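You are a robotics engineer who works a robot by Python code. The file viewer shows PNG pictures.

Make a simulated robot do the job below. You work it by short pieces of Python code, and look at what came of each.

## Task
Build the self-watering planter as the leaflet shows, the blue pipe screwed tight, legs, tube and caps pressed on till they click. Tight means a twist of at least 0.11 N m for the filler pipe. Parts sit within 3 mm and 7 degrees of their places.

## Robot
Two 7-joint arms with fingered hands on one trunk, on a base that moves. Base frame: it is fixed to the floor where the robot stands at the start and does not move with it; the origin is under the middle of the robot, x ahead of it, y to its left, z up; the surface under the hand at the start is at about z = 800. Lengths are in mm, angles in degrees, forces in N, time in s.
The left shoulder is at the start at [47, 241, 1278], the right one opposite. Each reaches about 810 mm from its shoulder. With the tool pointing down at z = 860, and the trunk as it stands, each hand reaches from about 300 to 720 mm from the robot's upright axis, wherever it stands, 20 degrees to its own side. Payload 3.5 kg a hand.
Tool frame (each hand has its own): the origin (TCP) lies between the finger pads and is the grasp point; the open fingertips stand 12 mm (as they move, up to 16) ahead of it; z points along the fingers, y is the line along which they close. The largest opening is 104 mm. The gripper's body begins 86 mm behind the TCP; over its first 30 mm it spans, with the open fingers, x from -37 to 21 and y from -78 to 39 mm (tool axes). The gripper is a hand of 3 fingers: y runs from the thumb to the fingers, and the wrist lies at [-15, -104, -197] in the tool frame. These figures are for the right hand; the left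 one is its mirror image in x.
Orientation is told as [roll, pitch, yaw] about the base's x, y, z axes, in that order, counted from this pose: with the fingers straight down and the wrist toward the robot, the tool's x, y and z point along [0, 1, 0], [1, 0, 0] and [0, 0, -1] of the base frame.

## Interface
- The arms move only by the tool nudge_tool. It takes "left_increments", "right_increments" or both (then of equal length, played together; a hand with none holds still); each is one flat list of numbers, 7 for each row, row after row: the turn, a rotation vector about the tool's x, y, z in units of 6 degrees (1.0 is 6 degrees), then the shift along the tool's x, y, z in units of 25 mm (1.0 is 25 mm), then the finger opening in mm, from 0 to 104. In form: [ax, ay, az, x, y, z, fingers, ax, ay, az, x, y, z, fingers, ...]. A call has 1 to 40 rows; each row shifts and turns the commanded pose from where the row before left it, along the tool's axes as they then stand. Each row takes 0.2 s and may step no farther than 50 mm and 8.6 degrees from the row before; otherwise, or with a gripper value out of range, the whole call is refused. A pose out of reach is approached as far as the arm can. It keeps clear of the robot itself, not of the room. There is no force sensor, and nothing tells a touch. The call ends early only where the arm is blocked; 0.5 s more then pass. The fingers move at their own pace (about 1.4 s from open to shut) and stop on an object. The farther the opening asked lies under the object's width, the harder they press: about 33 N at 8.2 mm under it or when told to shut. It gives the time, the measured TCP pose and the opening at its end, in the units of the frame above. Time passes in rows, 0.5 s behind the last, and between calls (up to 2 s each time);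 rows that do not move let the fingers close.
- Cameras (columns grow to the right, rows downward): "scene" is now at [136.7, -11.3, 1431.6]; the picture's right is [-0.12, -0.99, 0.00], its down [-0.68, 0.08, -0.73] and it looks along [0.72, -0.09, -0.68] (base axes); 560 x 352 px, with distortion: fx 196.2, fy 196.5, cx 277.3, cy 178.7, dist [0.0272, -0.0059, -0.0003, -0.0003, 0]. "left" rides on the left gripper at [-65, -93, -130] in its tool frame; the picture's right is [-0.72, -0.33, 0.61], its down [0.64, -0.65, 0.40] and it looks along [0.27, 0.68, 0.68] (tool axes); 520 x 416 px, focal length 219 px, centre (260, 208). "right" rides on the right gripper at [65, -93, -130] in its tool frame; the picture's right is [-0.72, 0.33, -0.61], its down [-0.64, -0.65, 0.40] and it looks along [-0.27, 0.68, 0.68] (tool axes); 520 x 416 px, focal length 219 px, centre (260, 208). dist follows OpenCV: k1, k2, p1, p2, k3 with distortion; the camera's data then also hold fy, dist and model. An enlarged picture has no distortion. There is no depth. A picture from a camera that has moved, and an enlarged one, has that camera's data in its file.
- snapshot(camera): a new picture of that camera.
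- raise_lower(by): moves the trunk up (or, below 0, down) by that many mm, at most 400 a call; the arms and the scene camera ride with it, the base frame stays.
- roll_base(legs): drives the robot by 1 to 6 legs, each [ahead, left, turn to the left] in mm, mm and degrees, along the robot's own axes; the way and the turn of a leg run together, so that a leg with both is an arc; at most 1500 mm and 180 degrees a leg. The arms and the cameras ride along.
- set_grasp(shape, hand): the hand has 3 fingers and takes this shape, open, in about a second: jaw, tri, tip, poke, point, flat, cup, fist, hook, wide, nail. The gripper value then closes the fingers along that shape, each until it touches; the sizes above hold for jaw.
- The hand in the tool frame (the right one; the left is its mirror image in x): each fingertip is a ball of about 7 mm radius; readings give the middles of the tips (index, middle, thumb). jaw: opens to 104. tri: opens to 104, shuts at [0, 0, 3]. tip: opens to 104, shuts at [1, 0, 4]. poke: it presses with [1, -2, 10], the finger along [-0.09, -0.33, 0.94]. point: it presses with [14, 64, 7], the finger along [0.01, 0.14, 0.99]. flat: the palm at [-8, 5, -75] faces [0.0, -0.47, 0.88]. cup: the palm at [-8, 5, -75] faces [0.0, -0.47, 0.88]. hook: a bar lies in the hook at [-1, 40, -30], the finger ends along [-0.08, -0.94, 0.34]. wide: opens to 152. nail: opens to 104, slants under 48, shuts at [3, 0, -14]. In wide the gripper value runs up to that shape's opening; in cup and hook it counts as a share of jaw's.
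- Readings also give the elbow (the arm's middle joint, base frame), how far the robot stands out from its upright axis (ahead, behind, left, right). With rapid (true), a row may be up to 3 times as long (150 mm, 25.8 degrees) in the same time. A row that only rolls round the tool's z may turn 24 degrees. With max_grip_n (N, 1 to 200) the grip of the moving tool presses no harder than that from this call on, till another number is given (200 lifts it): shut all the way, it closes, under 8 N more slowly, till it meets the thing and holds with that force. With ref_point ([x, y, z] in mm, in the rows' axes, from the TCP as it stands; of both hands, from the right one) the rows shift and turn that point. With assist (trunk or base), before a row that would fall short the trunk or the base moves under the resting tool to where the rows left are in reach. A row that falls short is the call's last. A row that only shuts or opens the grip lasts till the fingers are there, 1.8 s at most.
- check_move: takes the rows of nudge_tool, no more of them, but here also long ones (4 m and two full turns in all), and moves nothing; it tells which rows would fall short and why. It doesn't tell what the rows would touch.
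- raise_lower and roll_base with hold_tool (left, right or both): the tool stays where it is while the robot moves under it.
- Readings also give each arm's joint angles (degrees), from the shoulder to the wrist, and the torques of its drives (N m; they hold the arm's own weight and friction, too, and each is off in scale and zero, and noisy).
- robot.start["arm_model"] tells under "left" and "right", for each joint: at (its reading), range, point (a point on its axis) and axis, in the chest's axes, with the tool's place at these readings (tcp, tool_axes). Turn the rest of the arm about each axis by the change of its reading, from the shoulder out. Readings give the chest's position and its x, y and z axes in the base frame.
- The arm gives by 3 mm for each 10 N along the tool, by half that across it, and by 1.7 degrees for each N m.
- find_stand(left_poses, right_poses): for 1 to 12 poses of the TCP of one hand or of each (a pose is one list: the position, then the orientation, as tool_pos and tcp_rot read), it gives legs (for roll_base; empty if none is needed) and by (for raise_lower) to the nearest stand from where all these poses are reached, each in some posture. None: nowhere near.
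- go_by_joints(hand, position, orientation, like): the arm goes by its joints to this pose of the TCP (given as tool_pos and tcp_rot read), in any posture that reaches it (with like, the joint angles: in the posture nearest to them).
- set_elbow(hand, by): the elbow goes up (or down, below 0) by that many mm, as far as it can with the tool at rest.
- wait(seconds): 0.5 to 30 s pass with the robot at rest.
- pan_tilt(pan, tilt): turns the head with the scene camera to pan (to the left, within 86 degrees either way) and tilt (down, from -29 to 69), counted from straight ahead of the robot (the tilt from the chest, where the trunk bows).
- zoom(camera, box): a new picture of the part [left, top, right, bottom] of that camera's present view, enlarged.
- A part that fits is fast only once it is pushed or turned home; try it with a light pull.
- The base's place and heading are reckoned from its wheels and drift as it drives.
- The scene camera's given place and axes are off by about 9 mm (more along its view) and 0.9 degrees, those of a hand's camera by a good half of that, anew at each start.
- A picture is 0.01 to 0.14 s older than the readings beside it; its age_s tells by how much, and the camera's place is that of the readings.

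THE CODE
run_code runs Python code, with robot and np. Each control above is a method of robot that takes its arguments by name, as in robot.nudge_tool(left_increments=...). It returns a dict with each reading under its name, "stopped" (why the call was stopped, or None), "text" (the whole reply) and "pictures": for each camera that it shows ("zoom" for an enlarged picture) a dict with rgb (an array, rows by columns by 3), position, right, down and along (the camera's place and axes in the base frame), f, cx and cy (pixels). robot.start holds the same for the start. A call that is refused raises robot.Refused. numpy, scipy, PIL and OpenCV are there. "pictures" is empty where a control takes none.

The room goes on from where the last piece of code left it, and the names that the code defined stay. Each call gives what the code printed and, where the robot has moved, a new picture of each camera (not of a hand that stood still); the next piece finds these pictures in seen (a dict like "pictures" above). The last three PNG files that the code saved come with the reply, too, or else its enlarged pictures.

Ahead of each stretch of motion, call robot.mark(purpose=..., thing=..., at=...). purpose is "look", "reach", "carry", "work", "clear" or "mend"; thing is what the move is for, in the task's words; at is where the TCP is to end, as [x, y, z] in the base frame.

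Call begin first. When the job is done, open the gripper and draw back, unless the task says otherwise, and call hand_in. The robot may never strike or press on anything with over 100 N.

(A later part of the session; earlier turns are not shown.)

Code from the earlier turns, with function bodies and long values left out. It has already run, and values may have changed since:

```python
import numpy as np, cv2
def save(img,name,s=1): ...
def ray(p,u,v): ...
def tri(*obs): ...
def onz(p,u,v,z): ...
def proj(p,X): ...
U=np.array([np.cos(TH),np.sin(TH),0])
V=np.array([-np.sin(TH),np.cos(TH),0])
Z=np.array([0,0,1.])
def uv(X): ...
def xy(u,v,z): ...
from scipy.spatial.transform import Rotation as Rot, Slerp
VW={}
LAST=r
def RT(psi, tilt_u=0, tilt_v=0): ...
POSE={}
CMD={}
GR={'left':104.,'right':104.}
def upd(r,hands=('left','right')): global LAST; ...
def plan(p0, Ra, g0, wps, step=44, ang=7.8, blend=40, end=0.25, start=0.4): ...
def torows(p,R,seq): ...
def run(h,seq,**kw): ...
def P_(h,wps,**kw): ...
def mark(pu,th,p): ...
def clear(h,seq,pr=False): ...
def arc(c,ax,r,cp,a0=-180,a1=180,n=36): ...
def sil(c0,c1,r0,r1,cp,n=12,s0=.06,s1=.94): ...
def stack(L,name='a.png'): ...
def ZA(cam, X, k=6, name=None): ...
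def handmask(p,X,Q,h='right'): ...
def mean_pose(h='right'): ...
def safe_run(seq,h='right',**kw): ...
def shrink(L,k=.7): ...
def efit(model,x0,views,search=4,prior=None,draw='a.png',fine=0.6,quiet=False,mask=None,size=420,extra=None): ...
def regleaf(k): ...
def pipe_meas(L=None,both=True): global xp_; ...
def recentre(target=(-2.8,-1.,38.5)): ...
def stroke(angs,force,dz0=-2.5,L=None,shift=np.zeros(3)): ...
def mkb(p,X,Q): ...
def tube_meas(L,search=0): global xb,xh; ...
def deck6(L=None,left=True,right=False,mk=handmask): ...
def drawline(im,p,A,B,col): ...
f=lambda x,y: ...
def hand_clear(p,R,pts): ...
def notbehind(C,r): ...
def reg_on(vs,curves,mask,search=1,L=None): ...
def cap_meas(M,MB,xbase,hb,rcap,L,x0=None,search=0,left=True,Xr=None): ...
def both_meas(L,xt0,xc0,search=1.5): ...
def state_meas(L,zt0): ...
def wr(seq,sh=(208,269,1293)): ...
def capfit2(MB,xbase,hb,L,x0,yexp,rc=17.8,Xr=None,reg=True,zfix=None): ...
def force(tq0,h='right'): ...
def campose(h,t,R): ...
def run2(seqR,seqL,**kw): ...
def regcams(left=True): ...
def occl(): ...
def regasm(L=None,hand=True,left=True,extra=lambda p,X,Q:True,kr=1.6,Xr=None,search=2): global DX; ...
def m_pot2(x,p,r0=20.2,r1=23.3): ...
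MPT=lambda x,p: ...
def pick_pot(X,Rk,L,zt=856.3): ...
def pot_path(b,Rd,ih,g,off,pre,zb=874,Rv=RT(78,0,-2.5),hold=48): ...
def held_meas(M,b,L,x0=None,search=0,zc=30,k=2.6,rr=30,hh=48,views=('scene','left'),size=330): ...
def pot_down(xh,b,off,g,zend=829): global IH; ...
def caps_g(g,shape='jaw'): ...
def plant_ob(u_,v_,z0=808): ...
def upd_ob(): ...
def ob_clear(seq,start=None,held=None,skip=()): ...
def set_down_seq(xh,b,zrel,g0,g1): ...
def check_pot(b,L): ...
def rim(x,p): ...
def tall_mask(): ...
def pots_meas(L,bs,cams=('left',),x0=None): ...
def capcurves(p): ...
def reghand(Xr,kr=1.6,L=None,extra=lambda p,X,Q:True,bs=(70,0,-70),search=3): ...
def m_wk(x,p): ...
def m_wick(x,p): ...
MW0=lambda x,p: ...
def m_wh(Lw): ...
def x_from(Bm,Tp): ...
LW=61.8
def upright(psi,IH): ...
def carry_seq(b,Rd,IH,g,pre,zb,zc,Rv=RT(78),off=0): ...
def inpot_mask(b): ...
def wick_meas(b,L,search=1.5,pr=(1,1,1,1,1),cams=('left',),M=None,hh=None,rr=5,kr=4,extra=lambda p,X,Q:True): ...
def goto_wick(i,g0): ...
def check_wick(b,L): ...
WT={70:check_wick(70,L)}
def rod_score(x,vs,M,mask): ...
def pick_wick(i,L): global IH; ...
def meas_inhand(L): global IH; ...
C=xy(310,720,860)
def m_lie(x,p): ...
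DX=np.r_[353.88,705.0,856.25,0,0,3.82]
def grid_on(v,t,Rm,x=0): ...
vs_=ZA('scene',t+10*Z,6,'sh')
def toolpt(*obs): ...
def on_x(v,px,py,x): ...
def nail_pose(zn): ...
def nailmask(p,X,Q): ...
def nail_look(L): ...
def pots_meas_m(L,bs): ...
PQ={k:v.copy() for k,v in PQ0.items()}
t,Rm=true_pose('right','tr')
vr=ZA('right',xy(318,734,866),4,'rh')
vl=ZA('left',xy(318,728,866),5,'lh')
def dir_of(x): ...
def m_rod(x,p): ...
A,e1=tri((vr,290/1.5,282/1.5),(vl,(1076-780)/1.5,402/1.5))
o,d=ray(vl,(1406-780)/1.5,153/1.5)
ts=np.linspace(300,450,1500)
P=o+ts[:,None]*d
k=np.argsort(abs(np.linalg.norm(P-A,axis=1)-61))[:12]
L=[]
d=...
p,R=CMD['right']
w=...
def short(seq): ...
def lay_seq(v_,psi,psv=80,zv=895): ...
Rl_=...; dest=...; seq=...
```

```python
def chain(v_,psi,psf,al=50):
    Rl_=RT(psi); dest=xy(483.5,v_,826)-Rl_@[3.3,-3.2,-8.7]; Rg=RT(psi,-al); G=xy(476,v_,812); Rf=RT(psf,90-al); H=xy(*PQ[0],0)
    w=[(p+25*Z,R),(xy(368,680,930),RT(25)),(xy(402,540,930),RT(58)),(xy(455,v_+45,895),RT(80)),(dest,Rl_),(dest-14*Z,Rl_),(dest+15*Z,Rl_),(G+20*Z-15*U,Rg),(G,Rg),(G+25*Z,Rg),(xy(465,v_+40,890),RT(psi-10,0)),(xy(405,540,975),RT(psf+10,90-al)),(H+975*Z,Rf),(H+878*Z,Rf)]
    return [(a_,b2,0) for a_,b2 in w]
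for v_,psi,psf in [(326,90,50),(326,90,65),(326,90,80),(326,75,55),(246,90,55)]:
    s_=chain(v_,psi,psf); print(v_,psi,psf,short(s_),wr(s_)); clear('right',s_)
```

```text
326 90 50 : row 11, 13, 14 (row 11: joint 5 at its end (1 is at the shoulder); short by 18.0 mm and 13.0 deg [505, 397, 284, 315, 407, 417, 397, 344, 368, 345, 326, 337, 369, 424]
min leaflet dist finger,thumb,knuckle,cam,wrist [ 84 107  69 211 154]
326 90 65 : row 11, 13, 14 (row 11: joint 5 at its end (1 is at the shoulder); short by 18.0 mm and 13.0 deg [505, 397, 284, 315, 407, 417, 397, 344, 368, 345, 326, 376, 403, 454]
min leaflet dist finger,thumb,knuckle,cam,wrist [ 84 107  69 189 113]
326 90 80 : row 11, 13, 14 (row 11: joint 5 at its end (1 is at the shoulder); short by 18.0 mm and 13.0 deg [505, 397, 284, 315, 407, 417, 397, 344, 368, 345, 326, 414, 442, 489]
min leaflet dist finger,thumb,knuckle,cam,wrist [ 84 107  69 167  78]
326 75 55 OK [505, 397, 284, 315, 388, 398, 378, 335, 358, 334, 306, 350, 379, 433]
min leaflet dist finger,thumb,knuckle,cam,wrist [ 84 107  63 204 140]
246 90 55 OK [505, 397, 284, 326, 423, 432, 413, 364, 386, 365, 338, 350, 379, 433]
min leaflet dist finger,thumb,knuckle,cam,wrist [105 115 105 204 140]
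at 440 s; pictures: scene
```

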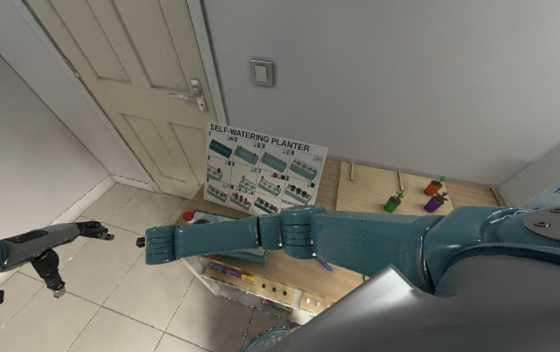

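```python
seq,dest,Rl_=lay_seq(334,75,72); clear('right',seq); print(uv(dest),min(wr(seq)))
mark('mend','wick',dest); safe_run(seq); print(LAST['right_fingertips'])
regcams(); t=mean_pose(); Rm=POSE['right'][1]; Pp=t+Rm@[3.3,-3.2,-8.7]; C=Pp+18*U
vr=ZA('right',C,3.5,'rh'); vs_=ZA('scene',C,6,'sh'); save(np.concatenate([cv2.resize(vr['rgb'],(780,624)),cv2.resize(vs_['rgb'][71:279,150:410],(780,624))],1),'b.png')
PQ.update(pots_meas(None,[70,0,-70],cams=('scene','left'),x0=PQ)); L=[]; WT[70]=check_wick(70,L); stack(L)
```

```text
min leaflet dist finger,thumb,knuckle,cam,wrist [ 63  76  60 224 220]
[488.5 336.2 817.3] 277
right t 444.3 stopped None uvz [485.7 337.9 815. ] rd [486.1 337.7 813.3] cmd-meas [ 2.8 -1.7  2.3] [ 0.21  0.05 -0.18] psi 75.2 w 1.0 elbow [ 436.8   76.7 1242.8] q [24.4, 84.2, -79.8, 107.4, -18.8, -5.7, 82.0] chest z 1295.6
[[3.4, 6.4, -12.1], [-7.9, -3.1, -56.8], [1.8, -10.5, -16.6]]
pot 70 [348.91 775.37] off deck [-0.29  0.57] off tank [0.51 1.37]
pot 0 [353.89 702.83] off deck [-0.01 -2.17] off tank [ 0.99 -1.27]
pot -70 [358.46 633.63] off deck [-0.04 -1.57] off tank [ 0.96 -0.67]
[349.03 774.55 866.24 349.13 774.89] ['38/40 0.14', '31/34 0.17']
wick 70 top off [ 0.12 -0.82] z 866.2 tilt 0.4
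at 444 s; pictures: scene, right, b.png, a.png
```

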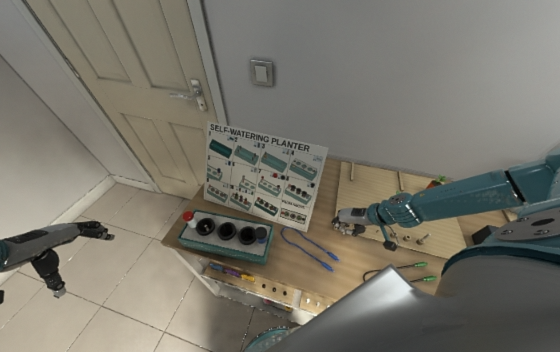

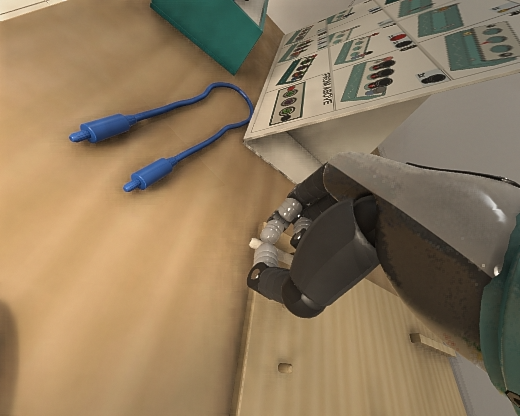

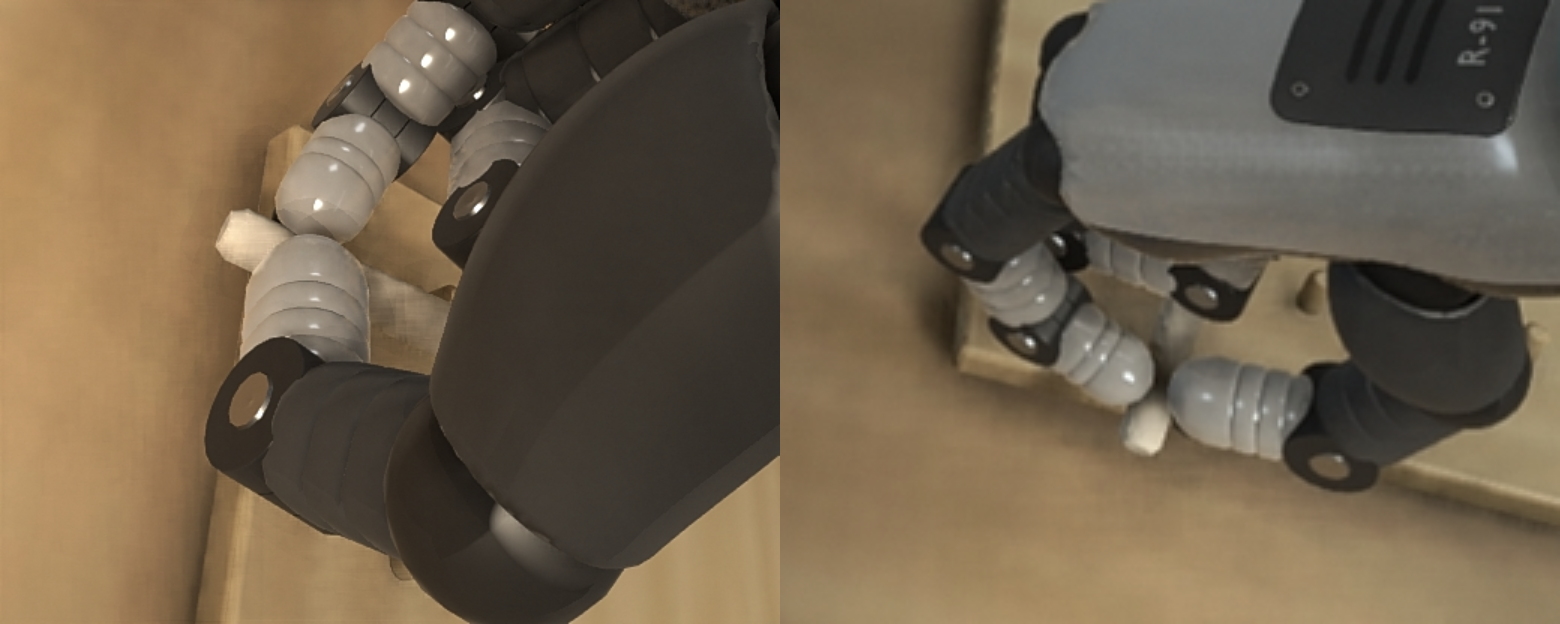

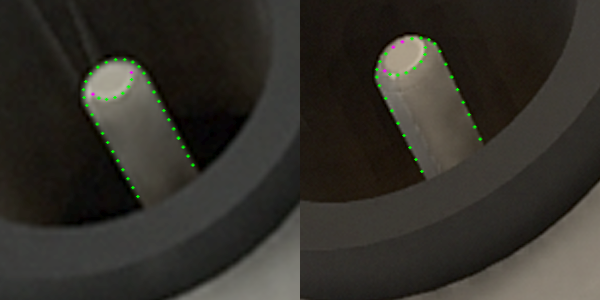

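```python
DX[1]-=.85
vr['position']=vr['position']+t-POSE['right'][0]
sc=lambda x,y:((x-780)/3+150,y/3+71)
A,e1=tri((vr,226/1.5,233/1.5),(vs_,*sc(1141,441))); print(uv(A),e1,(Rm.T@(A-t)).round(1))
def plane(v,q0,q1):
    o,d0=ray(v,*q0); _,d1=ray(v,*q1); n=np.cross(d0,d1); return n/np.linalg.norm(n)
n1=plane(vr,(226/1.5,233/1.5),(435/1.5,325/1.5)); n2=plane(vs_,sc(1141,441),sc(1178,320)); d=np.cross(n1,n2); d/=np.linalg.norm(d); d*=np.sign(d@Rm[:,0]); print('dir tool',Rm.T@d)
x0=[*uv(A-LW/2*d),np.degrees(np.arctan2(d@V,d@U)),np.degrees(np.arcsin(d[2]))]; L=[]
def mk2(p,X,Q):
    if p['cam']=='right': return ((Q[:,0]<250/1.5+8)&(Q[:,1]<262/1.5))|((Q[:,0]>375/1.5)&(Q[:,0]<432/1.5))
    y=(Q[:,1]-71)*3; return (y>408)|((y>312)&(y<352))
xr=efit(m_rod,x0,[vr,vs_],search=.6,prior=[2,2,2,5,5],mask=mk2,draw=L,size=500); d=dir_of(xr); c=xy(*xr[:3]); print(' dir tool',(Rm.T@d).round(3),'short end',uv(c+LW/2*d),(Rm.T@(c+LW/2*d-t)).round(1),'far end',uv(c-LW/2*d)); stack(L)
```

```text
[475.  337.8 818.3] [0.0, 0.0] [11.6 -2.5 -3.1]
dir tool [ 0.94807574 -0.09959724  0.30204765]
[503.35 333.06 827.84 169.93 -18.44] ['22/22 0.17', '11/24 0.15']
 dir tool [ 0.946 -0.078  0.315] short end [474.5 338.2 818.1] [12.2 -2.3 -2.9] far end [532.2 327.9 837.6]
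at 444 s; pictures: a.png
```

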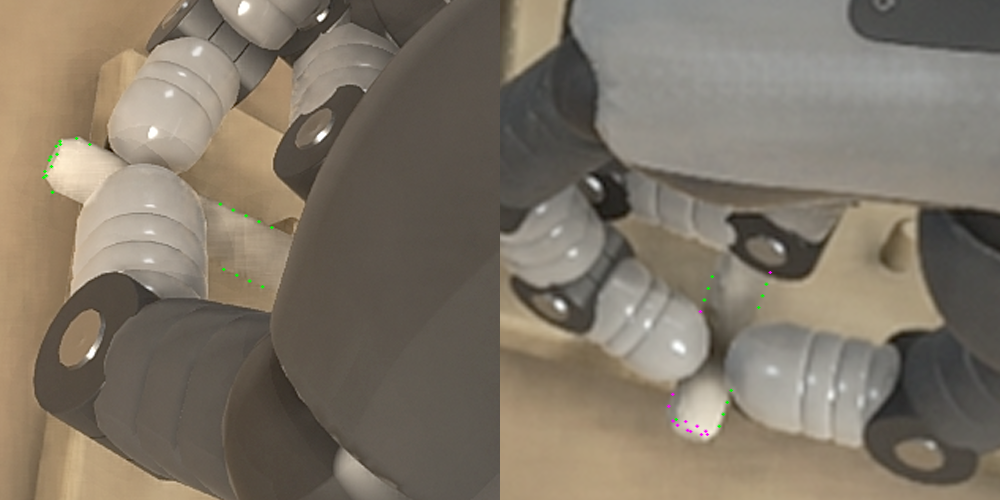

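```python
p,R=CMD['right']; E=c+LW/2*d; dh=d*[1,1,0]; dh/=np.linalg.norm(dh)
Rr=Rot.from_rotvec(np.cross(d,dh)/np.linalg.norm(np.cross(d,dh))*np.radians(16.5)).as_matrix(); Et=xy(472,337,812.8)
p1=Et+Rr@(p-E); R1=Rr@R; print(uv(p1))
seq=P_('right',[(p1+4*Z,R1,0),(p1,R1,0)],step=6,ang=6,blend=[1]); safe_run(seq); print(LAST['right_fingertips'])
regcams(left=False); t=mean_pose(); Rm=POSE['right'][1]; C=xy(500,332,812)
vr=ZA('right',C,3.5,'rh'); vs_=ZA('scene',C,6,'sh'); save(np.concatenate([cv2.resize(vr['rgb'],(780,624)),cv2.resize(vs_['rgb'][71:279,150:410],(780,624))],1),'b.png'); vr['position']=vr['position']+t-POSE['right'][0]
```

```text
[485.2 335.2 808. ]
right t 445.8 stopped None uvz [485.1 335.2 806.6] rd [485.2 335.4 807.4] cmd-meas [ 0.2 -0.   1.4] [-0.    0.19 -0.3 ] psi 75.5 w 1.0 elbow [ 443.7   93.8 1229.5] q [41.8, 80.4, -96.0, 93.0, -14.6, 17.5, 89.7] chest z 1295.6
[[3.4, 6.4, -12.1], [-7.9, -3.1, -56.8], [1.8, -10.5, -16.6]]
at 446 s; pictures: scene, right, b.png
```

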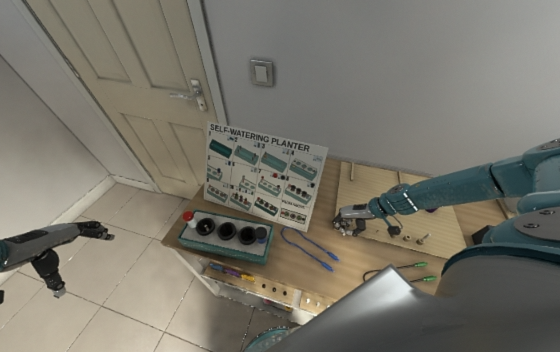

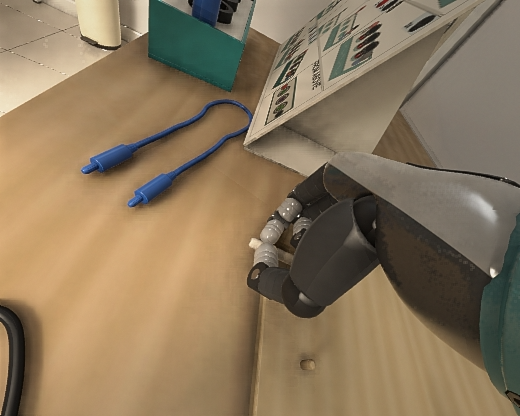

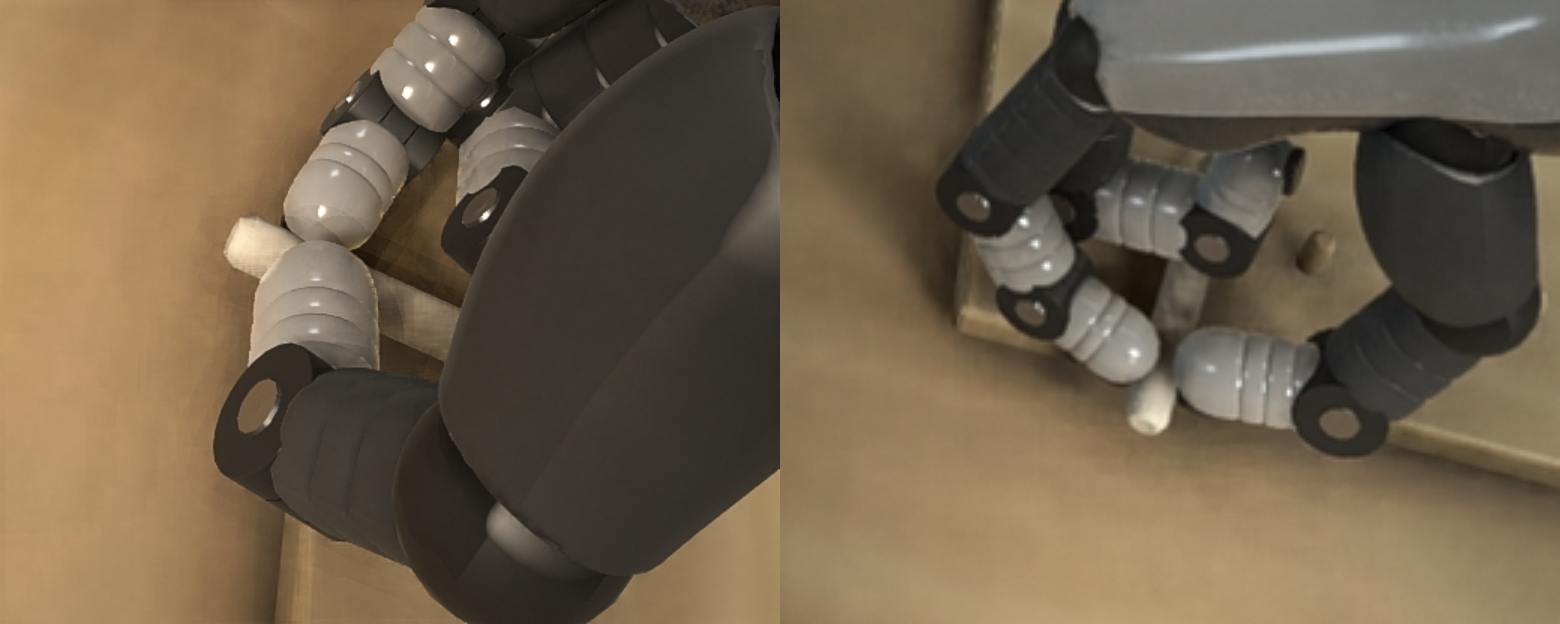

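```python
A,e1=tri((vr,235/1.5,240/1.5),(vs_,*sc(1149,420))); print('short end',uv(A),e1,(Rm.T@(A-t)).round(1))
n1=plane(vr,(235/1.5,240/1.5),(445/1.5,333/1.5)); n2=plane(vs_,sc(1149,420),sc(1184,285)); d=np.cross(n1,n2); d/=np.linalg.norm(d); d*=np.sign(d@Rm[:,0]); print('dir',d@U,d@V,d[2],'far end',uv(A-LW*d))
print('board edge by scene',uv(onz(vs_,*sc(1010,325),808)),uv(onz(vs_,*sc(1500,452),808)),'by hand',uv(onz(vr,288/1.5,600/1.5,808)))
```

```text
short end [474.6 335.3 814. ] [0.2, 0.2] [11.8 -2.8 -3.5]
dir -0.9888224515353774 0.14857204302959673 -0.01251029054730124 far end [535.8 326.2 814.8]
board edge by scene [490.5 361.2 808. ] [490. 270. 808.] by hand [490.2 291.4 808. ]
at 446 s; pictures: none, as the robot has not moved
```

```python
p,R=CMD['right']; G=p-2.8*U-1.9*Z
run('right',[(p-2.8*U-.5*Z,R,0),(G,R,0),(G,R,20)]); print(LAST['right_fingertips'])
vs_=ZA('scene',C,6,'sh'); vr=ZA('right',C,3.5,'rh'); save(np.concatenate([cv2.resize(vr['rgb'],(780,624)),cv2.resize(vs_['rgb'][71:279,150:410],(780,624))],1),'b.png')
Rg=RT(81,-50); pre=xy(468,337,850)
for al in (50,45,40):
    Rg=RT(81,-al); s_=P_('right',[(G+18*Z,R,20),(pre,Rg,20)],step=30,blend=[5]); print(al,len(s_),short(s_+plan(pre,Rg,20,[(xy(478,335,812),Rg,20)],step=20)))
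```

```text
right t 447.4 stopped None uvz [480.7 335.1 804. ] rd [482.8 336.  803.9] cmd-meas [1.8 0.  2.2] [ 0.09  0.26 -0.39] psi 75.6 w 21.0 elbow [ 446.9   96.2 1228.7] q [41.1, 80.2, -95.7, 93.2, -14.0, 16.9, 88.9] chest z 1295.6
[[3.9, 18.4, -14.5], [-7.6, -3.6, -47.9], [1.8, -18.3, -15.1]]
50 12 OK
45 11 OK
40 10 OK
at 447 s; pictures: scene, right, b.png
```

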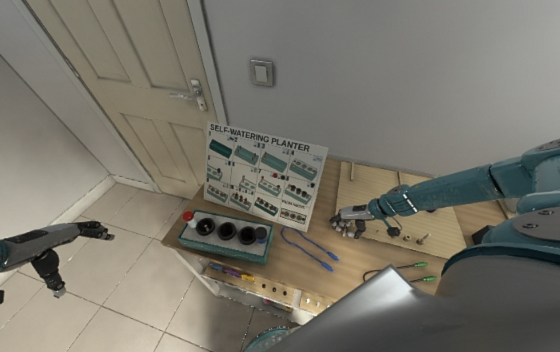

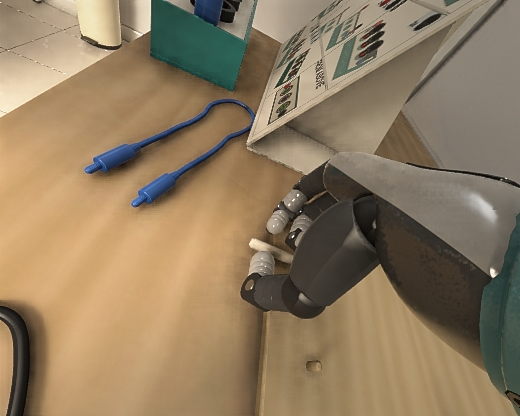

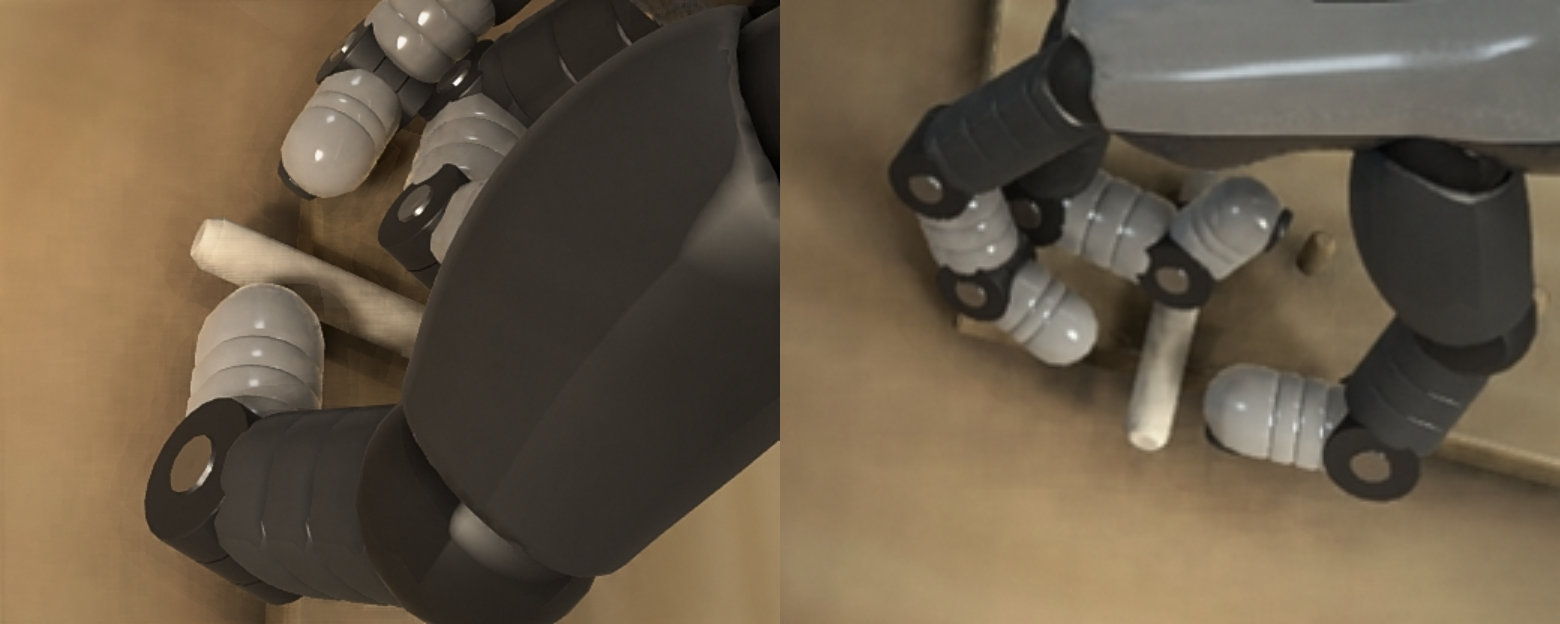

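```python
Rg=RT(81,-50); pre=xy(462,338,838)
seq=P_('right',[(G+20*Z,R,20),(pre,Rg,20)],step=30,blend=[5]); mark('mend','wick',pre); safe_run(seq)
r=robot.set_grasp(shape='tip',hand='right'); GR['right']=104; upd(r,('right',))
regcams(left=False); t=mean_pose(); Rm=POSE['right'][1]; C=xy(500,332,812)
vr=ZA('right',C,3.5,'rh'); vs_=ZA('scene',C,6,'sh'); save(np.concatenate([cv2.resize(vr['rgb'],(780,624)),cv2.resize(vs_['rgb'][71:279,150:410],(780,624))],1),'b.png'); vr['position']=vr['position']+t-POSE['right'][0]
L=[]; xs=efit(m_rod,[501.5,330,811.95,171,0],[vs_],search=3,prior=[3,3,.01,5,.01],mask=handmask,draw=L,size=400)
xh_=efit(m_rod,xs,[vr],search=3,prior=[3,3,.01,1,.01],mask=handmask,draw=L,size=400); print('end',uv(xy(*xs[:3])+LW/2*dir_of(xs)),uv(xy(*xh_[:3])+LW/2*dir_of(xh_))); shrink(L,1)
```

```text
right t 450.2 stopped None uvz [462.4 337.6 836.6] rd [461.4 337.9 835.4] cmd-meas [-0.4  0.4  1.4] [ 0.07 -0.08 -0.16] psi 81.2 w 19.9 elbow [ 445.   125.2 1178.6] q [40.4, 68.2, -120.2, 121.1, -47.6, -79.0, 68.2] chest z 1296.2
[501.6  331.3  811.95 172.56   0.  ] ['48/54 0.21']
[506.1  332.15 811.95 171.78  -0.  ] ['68/78 0.19']
end [471.  335.3 811.9] [475.5 336.6 812. ]
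at 453 s; pictures: scene, right, b.png, a.png
```

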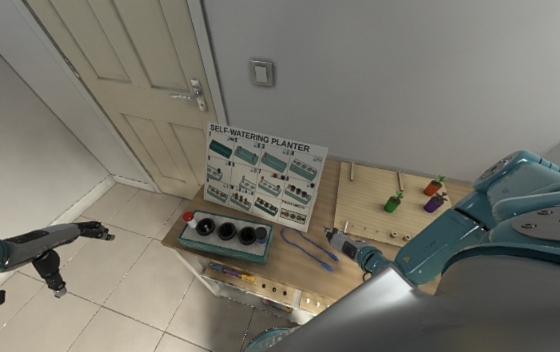

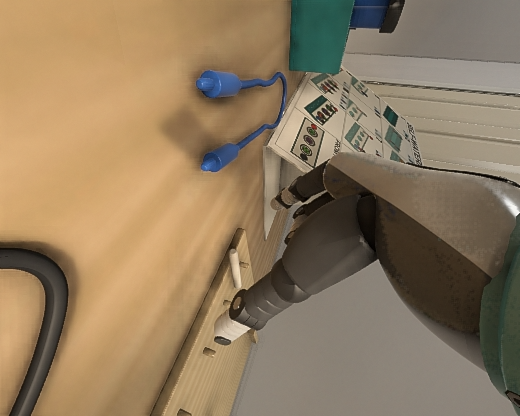

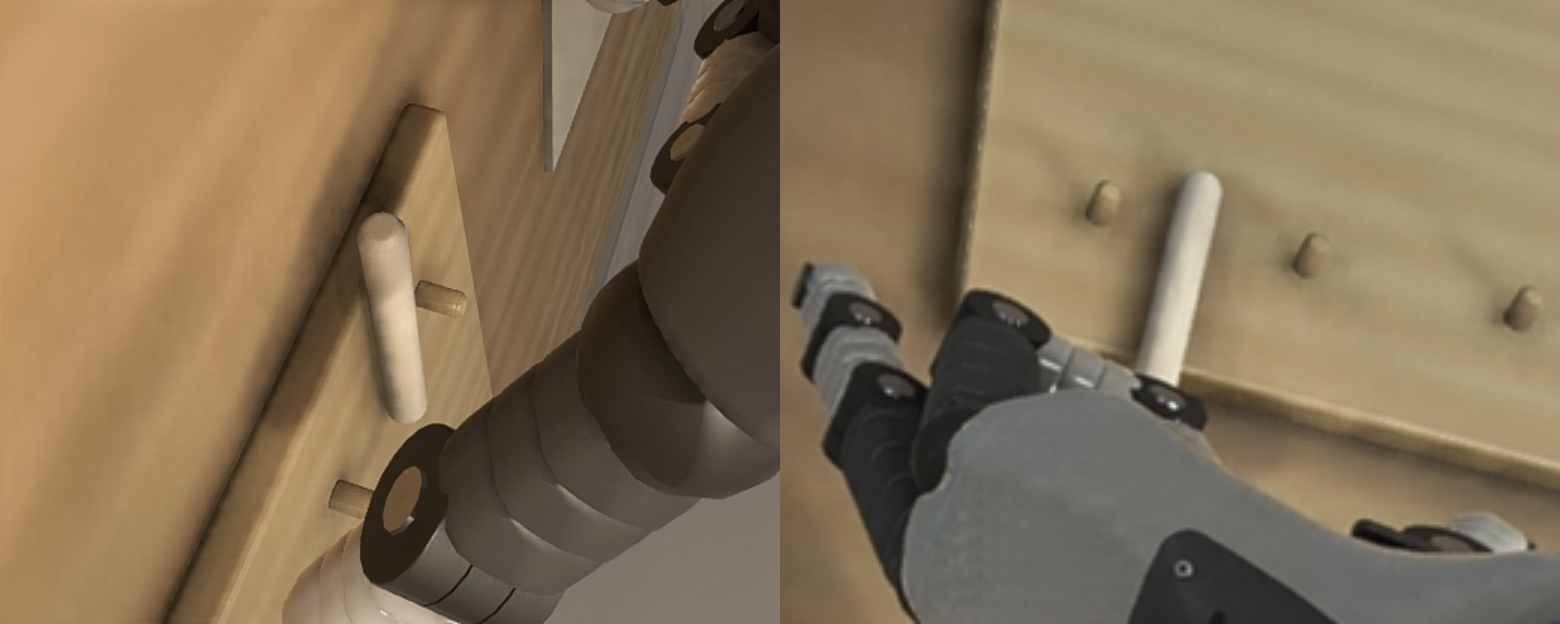

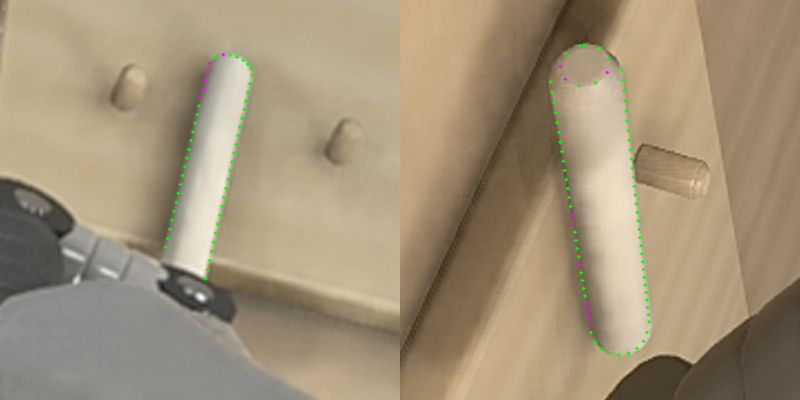

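```python
def rod_rel(L,k=4):
    t=mean_pose(); Rm=POSE['right'][1]; E=xy(*xs[:3])+LW/2*dir_of(xs)
    vr=ZA('right',E-12*dir_of(xs),k,'rh'); vr['position']=vr['position']+t-POSE['right'][0]
    x=efit(m_rod,xs,[vr],search=3,prior=[1,1,3,.5,.3],mask=handmask,draw=L,size=420); Q=xy(*x[:3])+(LW/2-6)*dir_of(x); return Q,t,Rm
L=[]; Q,t,Rm=rod_rel(L,3.5); print(uv(Q),uv(t))
Rg=RT(82.5,-50); G=Q-Rg@[.6,0,3.4]+(CMD['right'][0]-t)+1.2*Z
safe_run(P_('right',[(G+12*Z-3*U,Rg,26),(G,Rg,22)],step=9,blend=[4],start=.3)+[(G,Rg,22)]); print(LAST['right_fingertips'])
Q,t,Rm=rod_rel(L,5); f=np.array(LAST['right_fingertips']); mid=t+Rm@((f[0]+f[2])/2); print('rod point - tips mid (u,v,z)',uv(Q-mid)); shrink(L,1)
vs_=ZA('scene',Q,6,'sh'); save(np.concatenate([cv2.resize(VW['rh']['rgb'],(780,624)),cv2.resize(vs_['rgb'][71:279,150:410],(780,624))],1),'b.png')
```

```text
[501.94 330.73 813.11 172.33   0.1 ] ['68/78 0.15']
[477.3 334.  813.2] [461.8 338.1 836.6]
right t 457.4 stopped None uvz [475.3 333.3 816.4] rd [475.6 335.8 816.7] cmd-meas [-0.1  0.9  2. ] [ 0.02 -0.28 -0.14] psi 82.6 w 29.2 elbow [ 448.8  129.7 1175.6] q [39.9, 67.5, -119.9, 115.3, -49.3, -74.8, 71.8] chest z 1296.2
[[0.3, 16.2, 3.5], [-8.6, -4.0, -48.7], [0.2, -22.0, 2.6]]
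[501.95 330.96 813.24 172.57   0.05] ['31/32 0.11']
rod point - tips mid (u,v,z) [ 0.2  3.  -1.6]
at 457 s; pictures: scene, right, a.png, b.png
```

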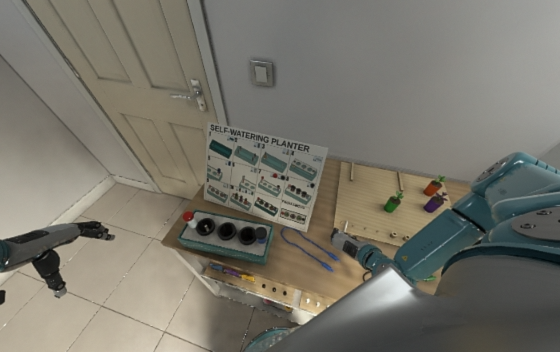

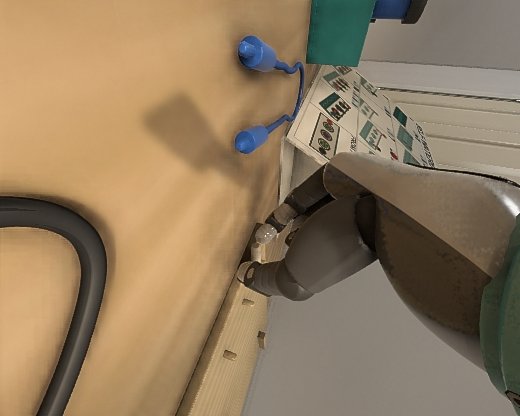

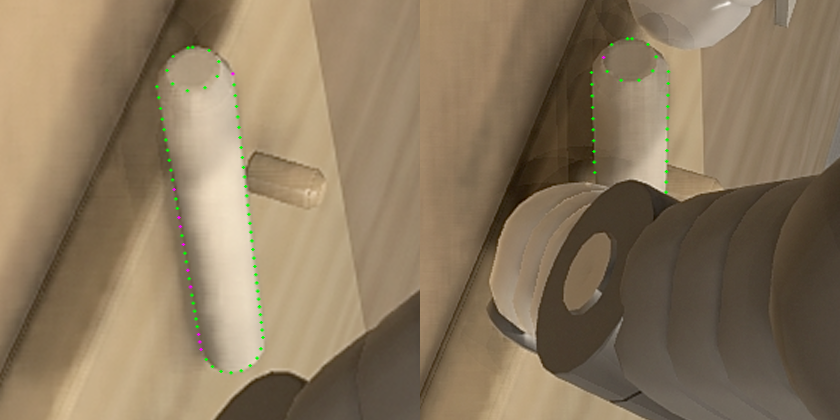

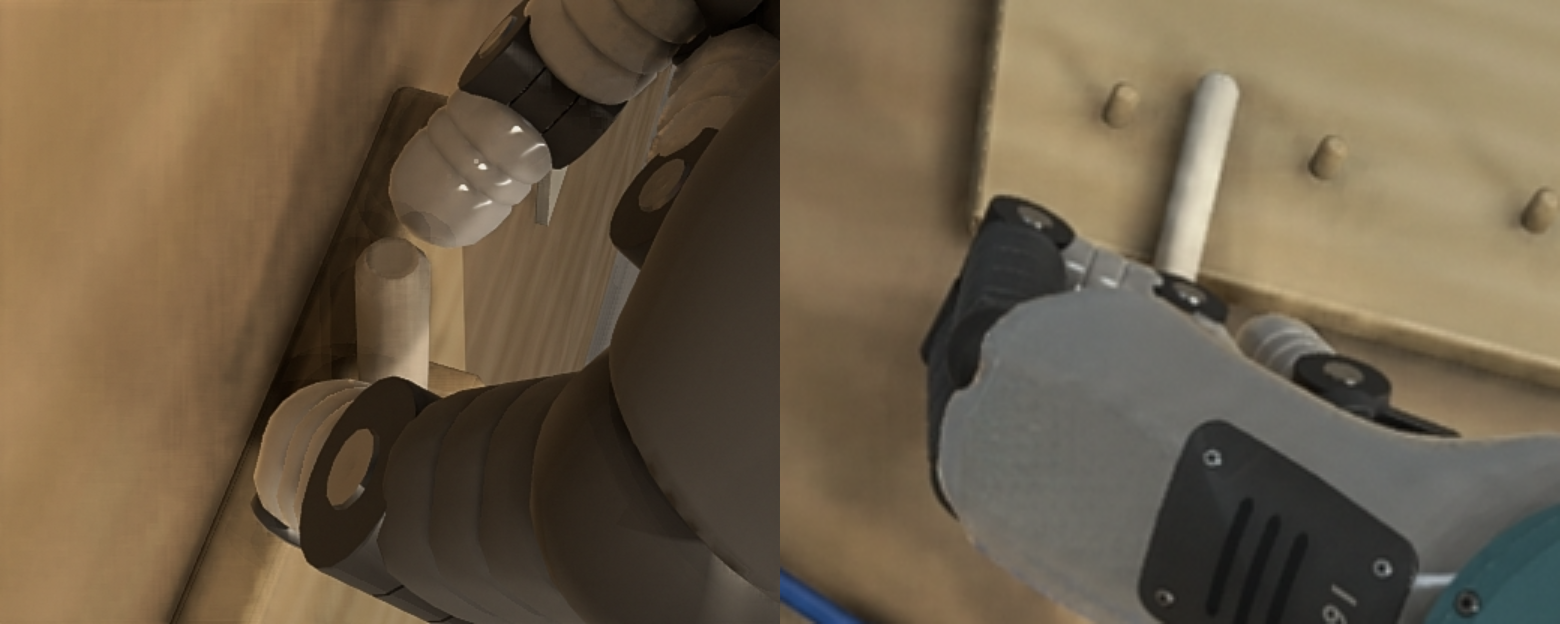

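```python
def tip_overlay(k=6):
    t,Rm=POSE['right']; f=np.array(LAST['right_fingertips']); v=ZA('right',t+Rm@[0,-3,3],k,'rt'); im=cv2.resize((255*(v['rgb']/255.)**.7).astype(np.uint8),None,fx=2,fy=2,interpolation=cv2.INTER_CUBIC)
    for F,r_ in((f[0],7),(f[2],7.5)):
        c=t+Rm@F; a=c-v['position']; a/=np.linalg.norm(a); e1=np.cross(a,Z); e1/=np.linalg.norm(e1); e2=np.cross(a,e1)
        for th in np.linspace(0,6.283,48):
            q=proj(v,c+r_*(np.cos(th)*e1+np.sin(th)*e2))*2; cv2.circle(im,(int(q[0]),int(q[1])),1,(0,255,0),-1)
        q=proj(v,c)*2; cv2.circle(im,(int(q[0]),int(q[1])),3,(0,255,0),-1)
    return v,im
v,im=tip_overlay(); e_=POSE['right'][0]-mean_pose()
for P,col in((Q+e_,(255,0,0)),(Q+e_+6*dir_of(xs),(255,255,0))):
    q=proj(v,P)*2; cv2.circle(im,(int(q[0]),int(q[1])),3,col,-1)
for s in range(-4,5):
    q=proj(v,Q+e_+s*Z+0*U)*2; cv2.circle(im,(int(q[0]),int(q[1])),1,(0,255,255),-1)
save(im,'a.png'); print(LAST['right_fingertips'])
```

```text
[[0.3, 16.2, 3.5], [-8.6, -4.0, -48.7], [0.2, -22.0, 2.6]]
at 457 s; pictures: a.png
```

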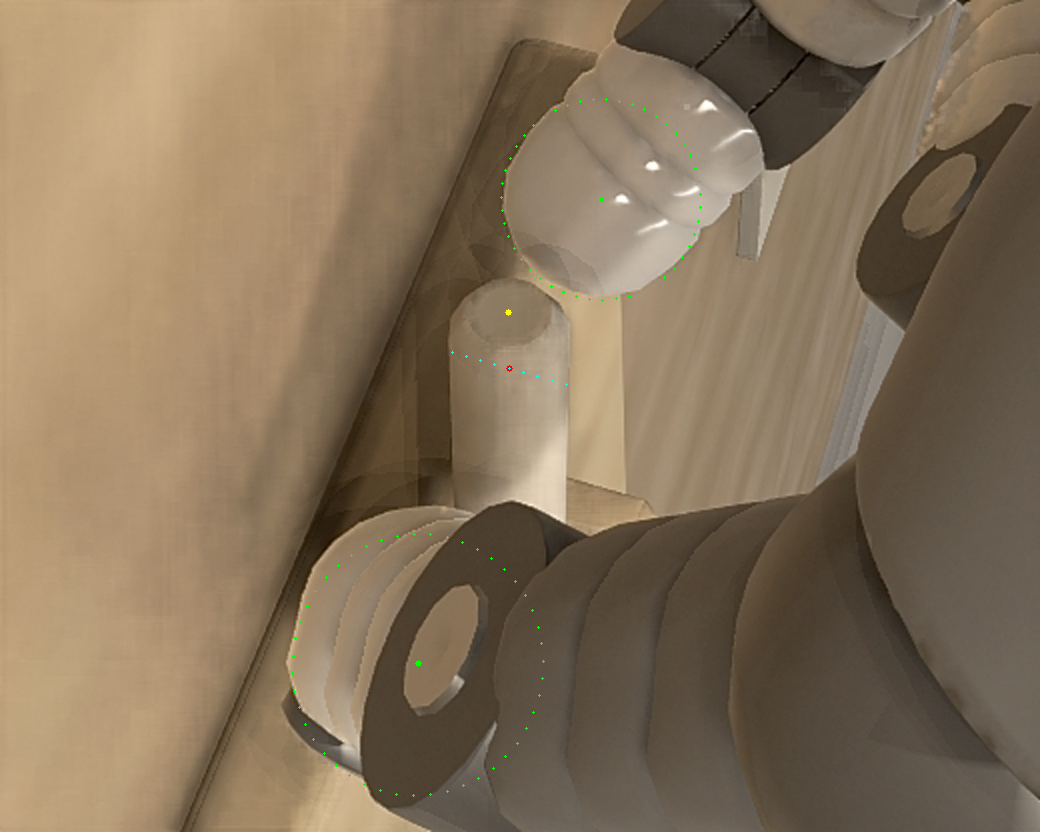

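```python
r=robot.snapshot(camera='right'); print({k:r[k] for k in r if k in('right_width','right_fingertips','right_tool_pos','time')})
L=[]; Q,t,Rm=rod_rel(L); print('Q in tool',(Rm.T@(Q-t)).round(2),'rod dir tool',(Rm.T@dir_of(xs)).round(3))
v,im=tip_overlay(); 
sc=ZA('scene',xy(480,335,812),6,'sq')
save(im,'b.png',.7); save(np.concatenate(L,1),'a.png'); save(sc['rgb'],'c.png',1.5)
print(uv(t),uv(Q),uv(CMD['right'][0]))
```

```text
{}
[501.98 331.02 813.2  172.6    0.01] ['30/32 0.14']
Q in tool [1.61 0.21 3.99] rod dir tool [ 0.647  0.001 -0.763]
[475.3 334.3 817. ] [477.3 334.2 813.2] [475.3 334.2 818.4]
at 457 s; pictures: b.png, a.png, c.png
```

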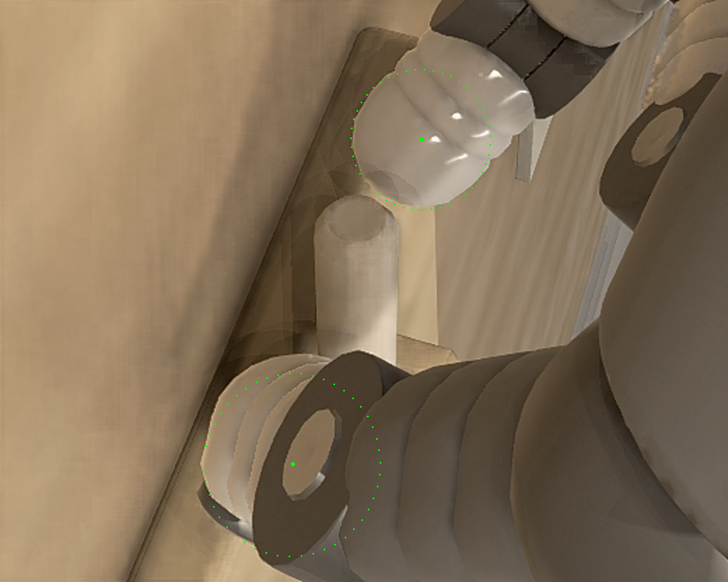

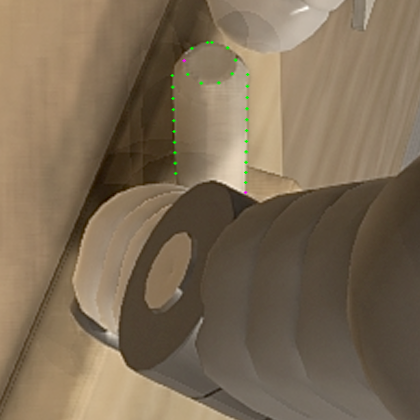

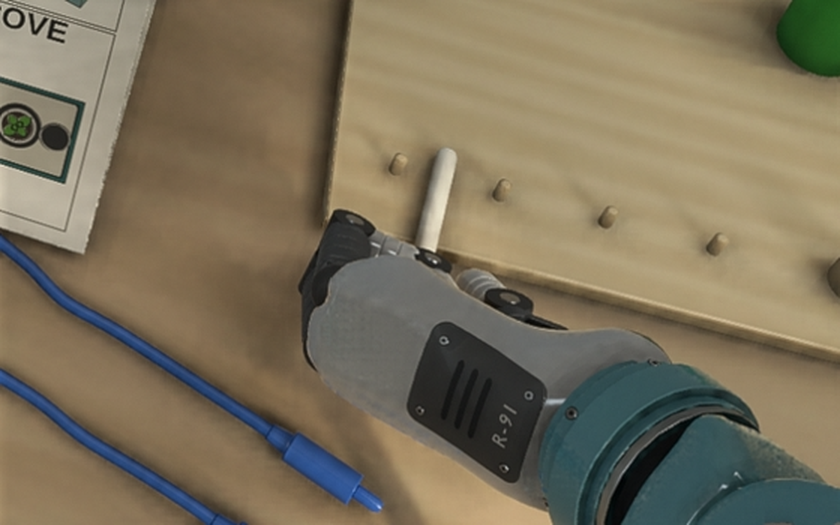

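```python
p,R=CMD['right']
mark('mend','wick',p-0.9*Z)
r=run('right',[(p-0.9*Z,R,15)],max_grip_n=3)
print(LAST['right_fingertips'],LAST['right_width'])
L=[]; Q,t,Rm=rod_rel(L); q=Rm.T@(Q-t); print('Q in tool',q.round(2))
v,im=tip_overlay(); save(im,'b.png',.7); save(np.concatenate(L,1),'a.png')
```

```text
right t 458.4 stopped None uvz [475.1 334.8 816. ] rd [475.6 335.9 815.5] cmd-meas [ 0.2 -0.5  1.5] [-0.01 -0.12 -0.13] psi 82.6 w 14.6 elbow [ 448.1  131.9 1174.9] q [41.7, 66.9, -122.1, 115.2, -48.9, -75.6, 72.4] chest z 1296.1
[[0.2, 13.5, 3.8], [-9.3, -2.8, -47.0], [0.0, -15.0, 3.2]] 14.6
[501.72 330.89 814.   172.63  -0.01] ['17/19 0.11']
Q in tool [ 0.63 -0.77  2.79]
at 458 s; pictures: scene, right, b.png, a.png
```

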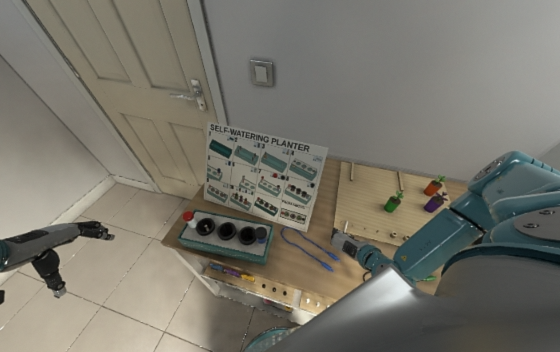

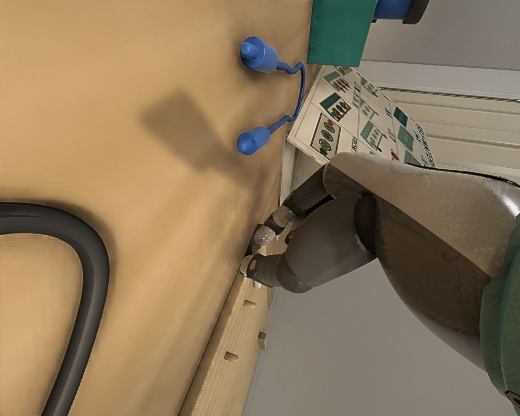

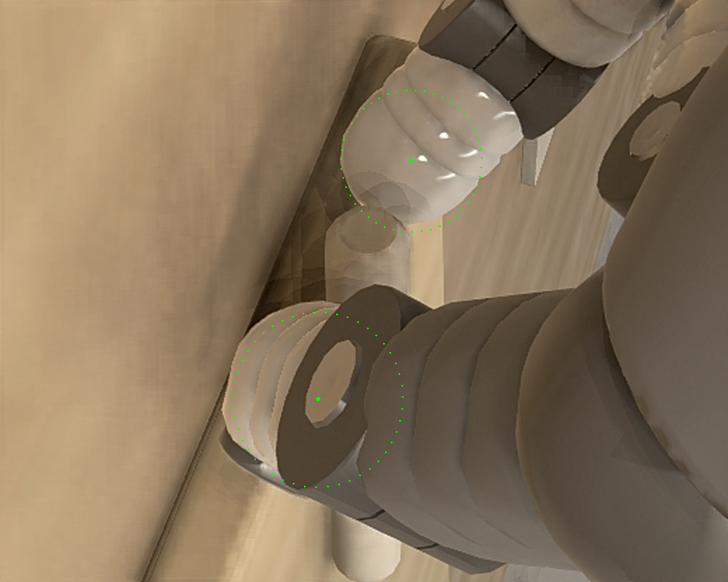

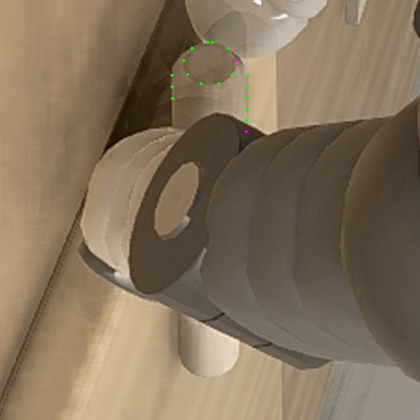

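```python
p,R=CMD['right']
r=run('right',[(p,R,0)],max_grip_n=2.5)
print(LAST['right_fingertips'],LAST['right_width'])
v,im=tip_overlay(); save(im,'b.png',.7)
sc=ZA('scene',xy(490,333,812),6,'sq'); save(sc['rgb'],'c.png',1.5)
```

```text
right t 459.5 stopped None uvz [475.  334.9 815.9] rd [475.5 336.  815.3] cmd-meas [ 0.3 -0.6  1.6] [ 0.01 -0.15 -0.14] psi 82.6 w 4.8 elbow [ 448.1  131.9 1174.9] q [41.7, 66.8, -122.1, 115.2, -48.9, -75.6, 72.4] chest z 1296.1
[[1.6, 8.5, 4.5], [-8.5, -3.2, -49.8], [0.4, -10.8, 2.9]] 4.8
at 459 s; pictures: scene, right, b.png, c.png
```

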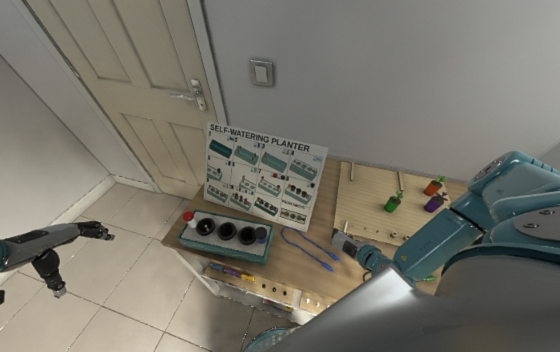

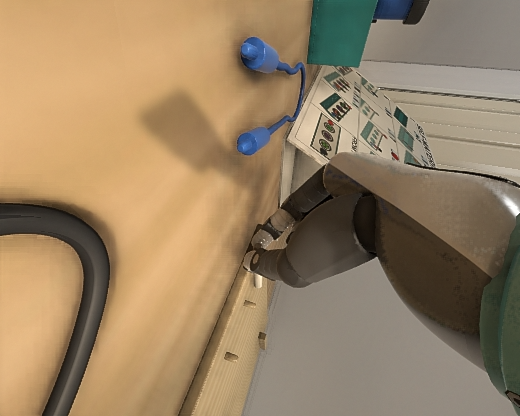

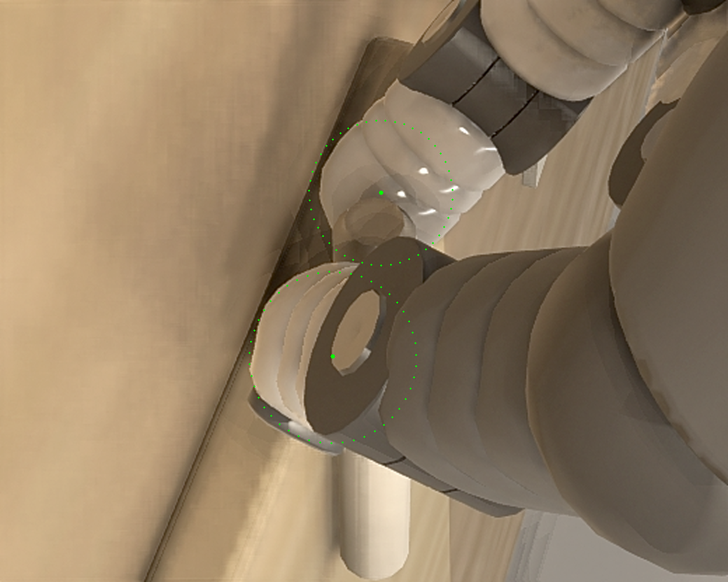

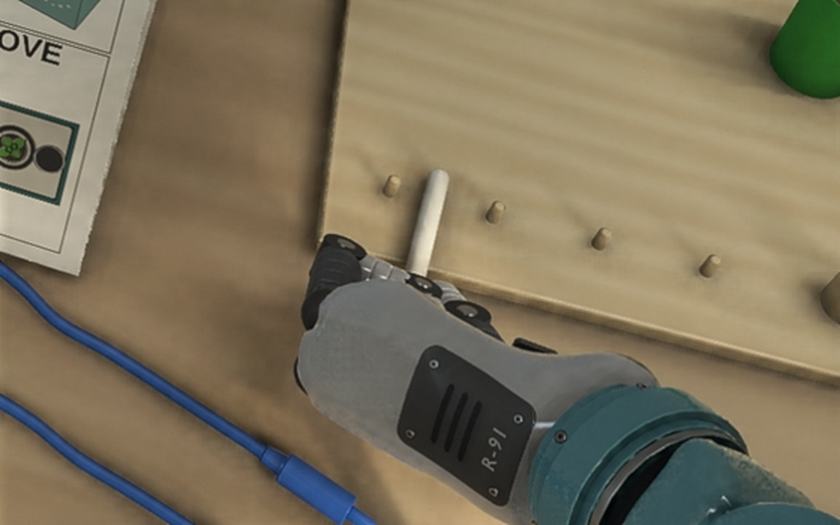

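```python
def m_rodh(x,p):
    # x: pinch point (u,v,z), yaw, pitch of direction toward the short end
    d=dir_of(x); c=xy(*x[:3]); c1=c+6*d; c0=c1-LW*d; o=sil(c0,c1,3.95,3.95,p['position'],n=30,s0=.03,s1=.97)
    for e_,dd in((c0,-d),(c1,d)):
        o.append(arc(e_,dd,2.7,p['position'],-175,175,10) if (p['position']-e_)@dd>0 else arc(e_-1.2*dd,dd,3.7,p['position'],-70,70,8))
    return o
v0=ZA('right',POSE['right'][0]+POSE['right'][1]@[-10,-3,15],5,'w0')
p,R=CMD['right']; mark('mend','wick',p+22*Z)
r=run('right',P_('right',[(p+22*Z,R,0)],step=8,start=.4))
print(LAST['right_fingertips'],LAST['right_width'])
v1=ZA('right',POSE['right'][0]+POSE['right'][1]@[-10,-3,15],5,'w1')
g=lambda im:(255*(im/255.)**.7).astype(np.uint8)
save(np.concatenate([g(v0['rgb']),g(v1['rgb'])],1),'b.png')
sc=ZA('scene',xy(490,333,830),6,'sq'); save(sc['rgb'],'c.png',1.5)
```

```text
right t 461.1 stopped None uvz [474.2 334.3 838.7] rd [474.6 334.8 838.6] cmd-meas [ 1.1 -0.1  0.8] [ 0.06 -0.25 -0.15] psi 82.7 w 2.2 elbow [ 449.1  116.9 1191.5] q [42.9, 70.8, -121.6, 120.6, -48.9, -75.0, 69.4] chest z 1296.1
[[1.6, 8.5, 4.5], [-8.6, -3.4, -52.2], [0.4, -10.8, 2.9]] 2.2
at 461 s; pictures: scene, right, b.png, c.png
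```

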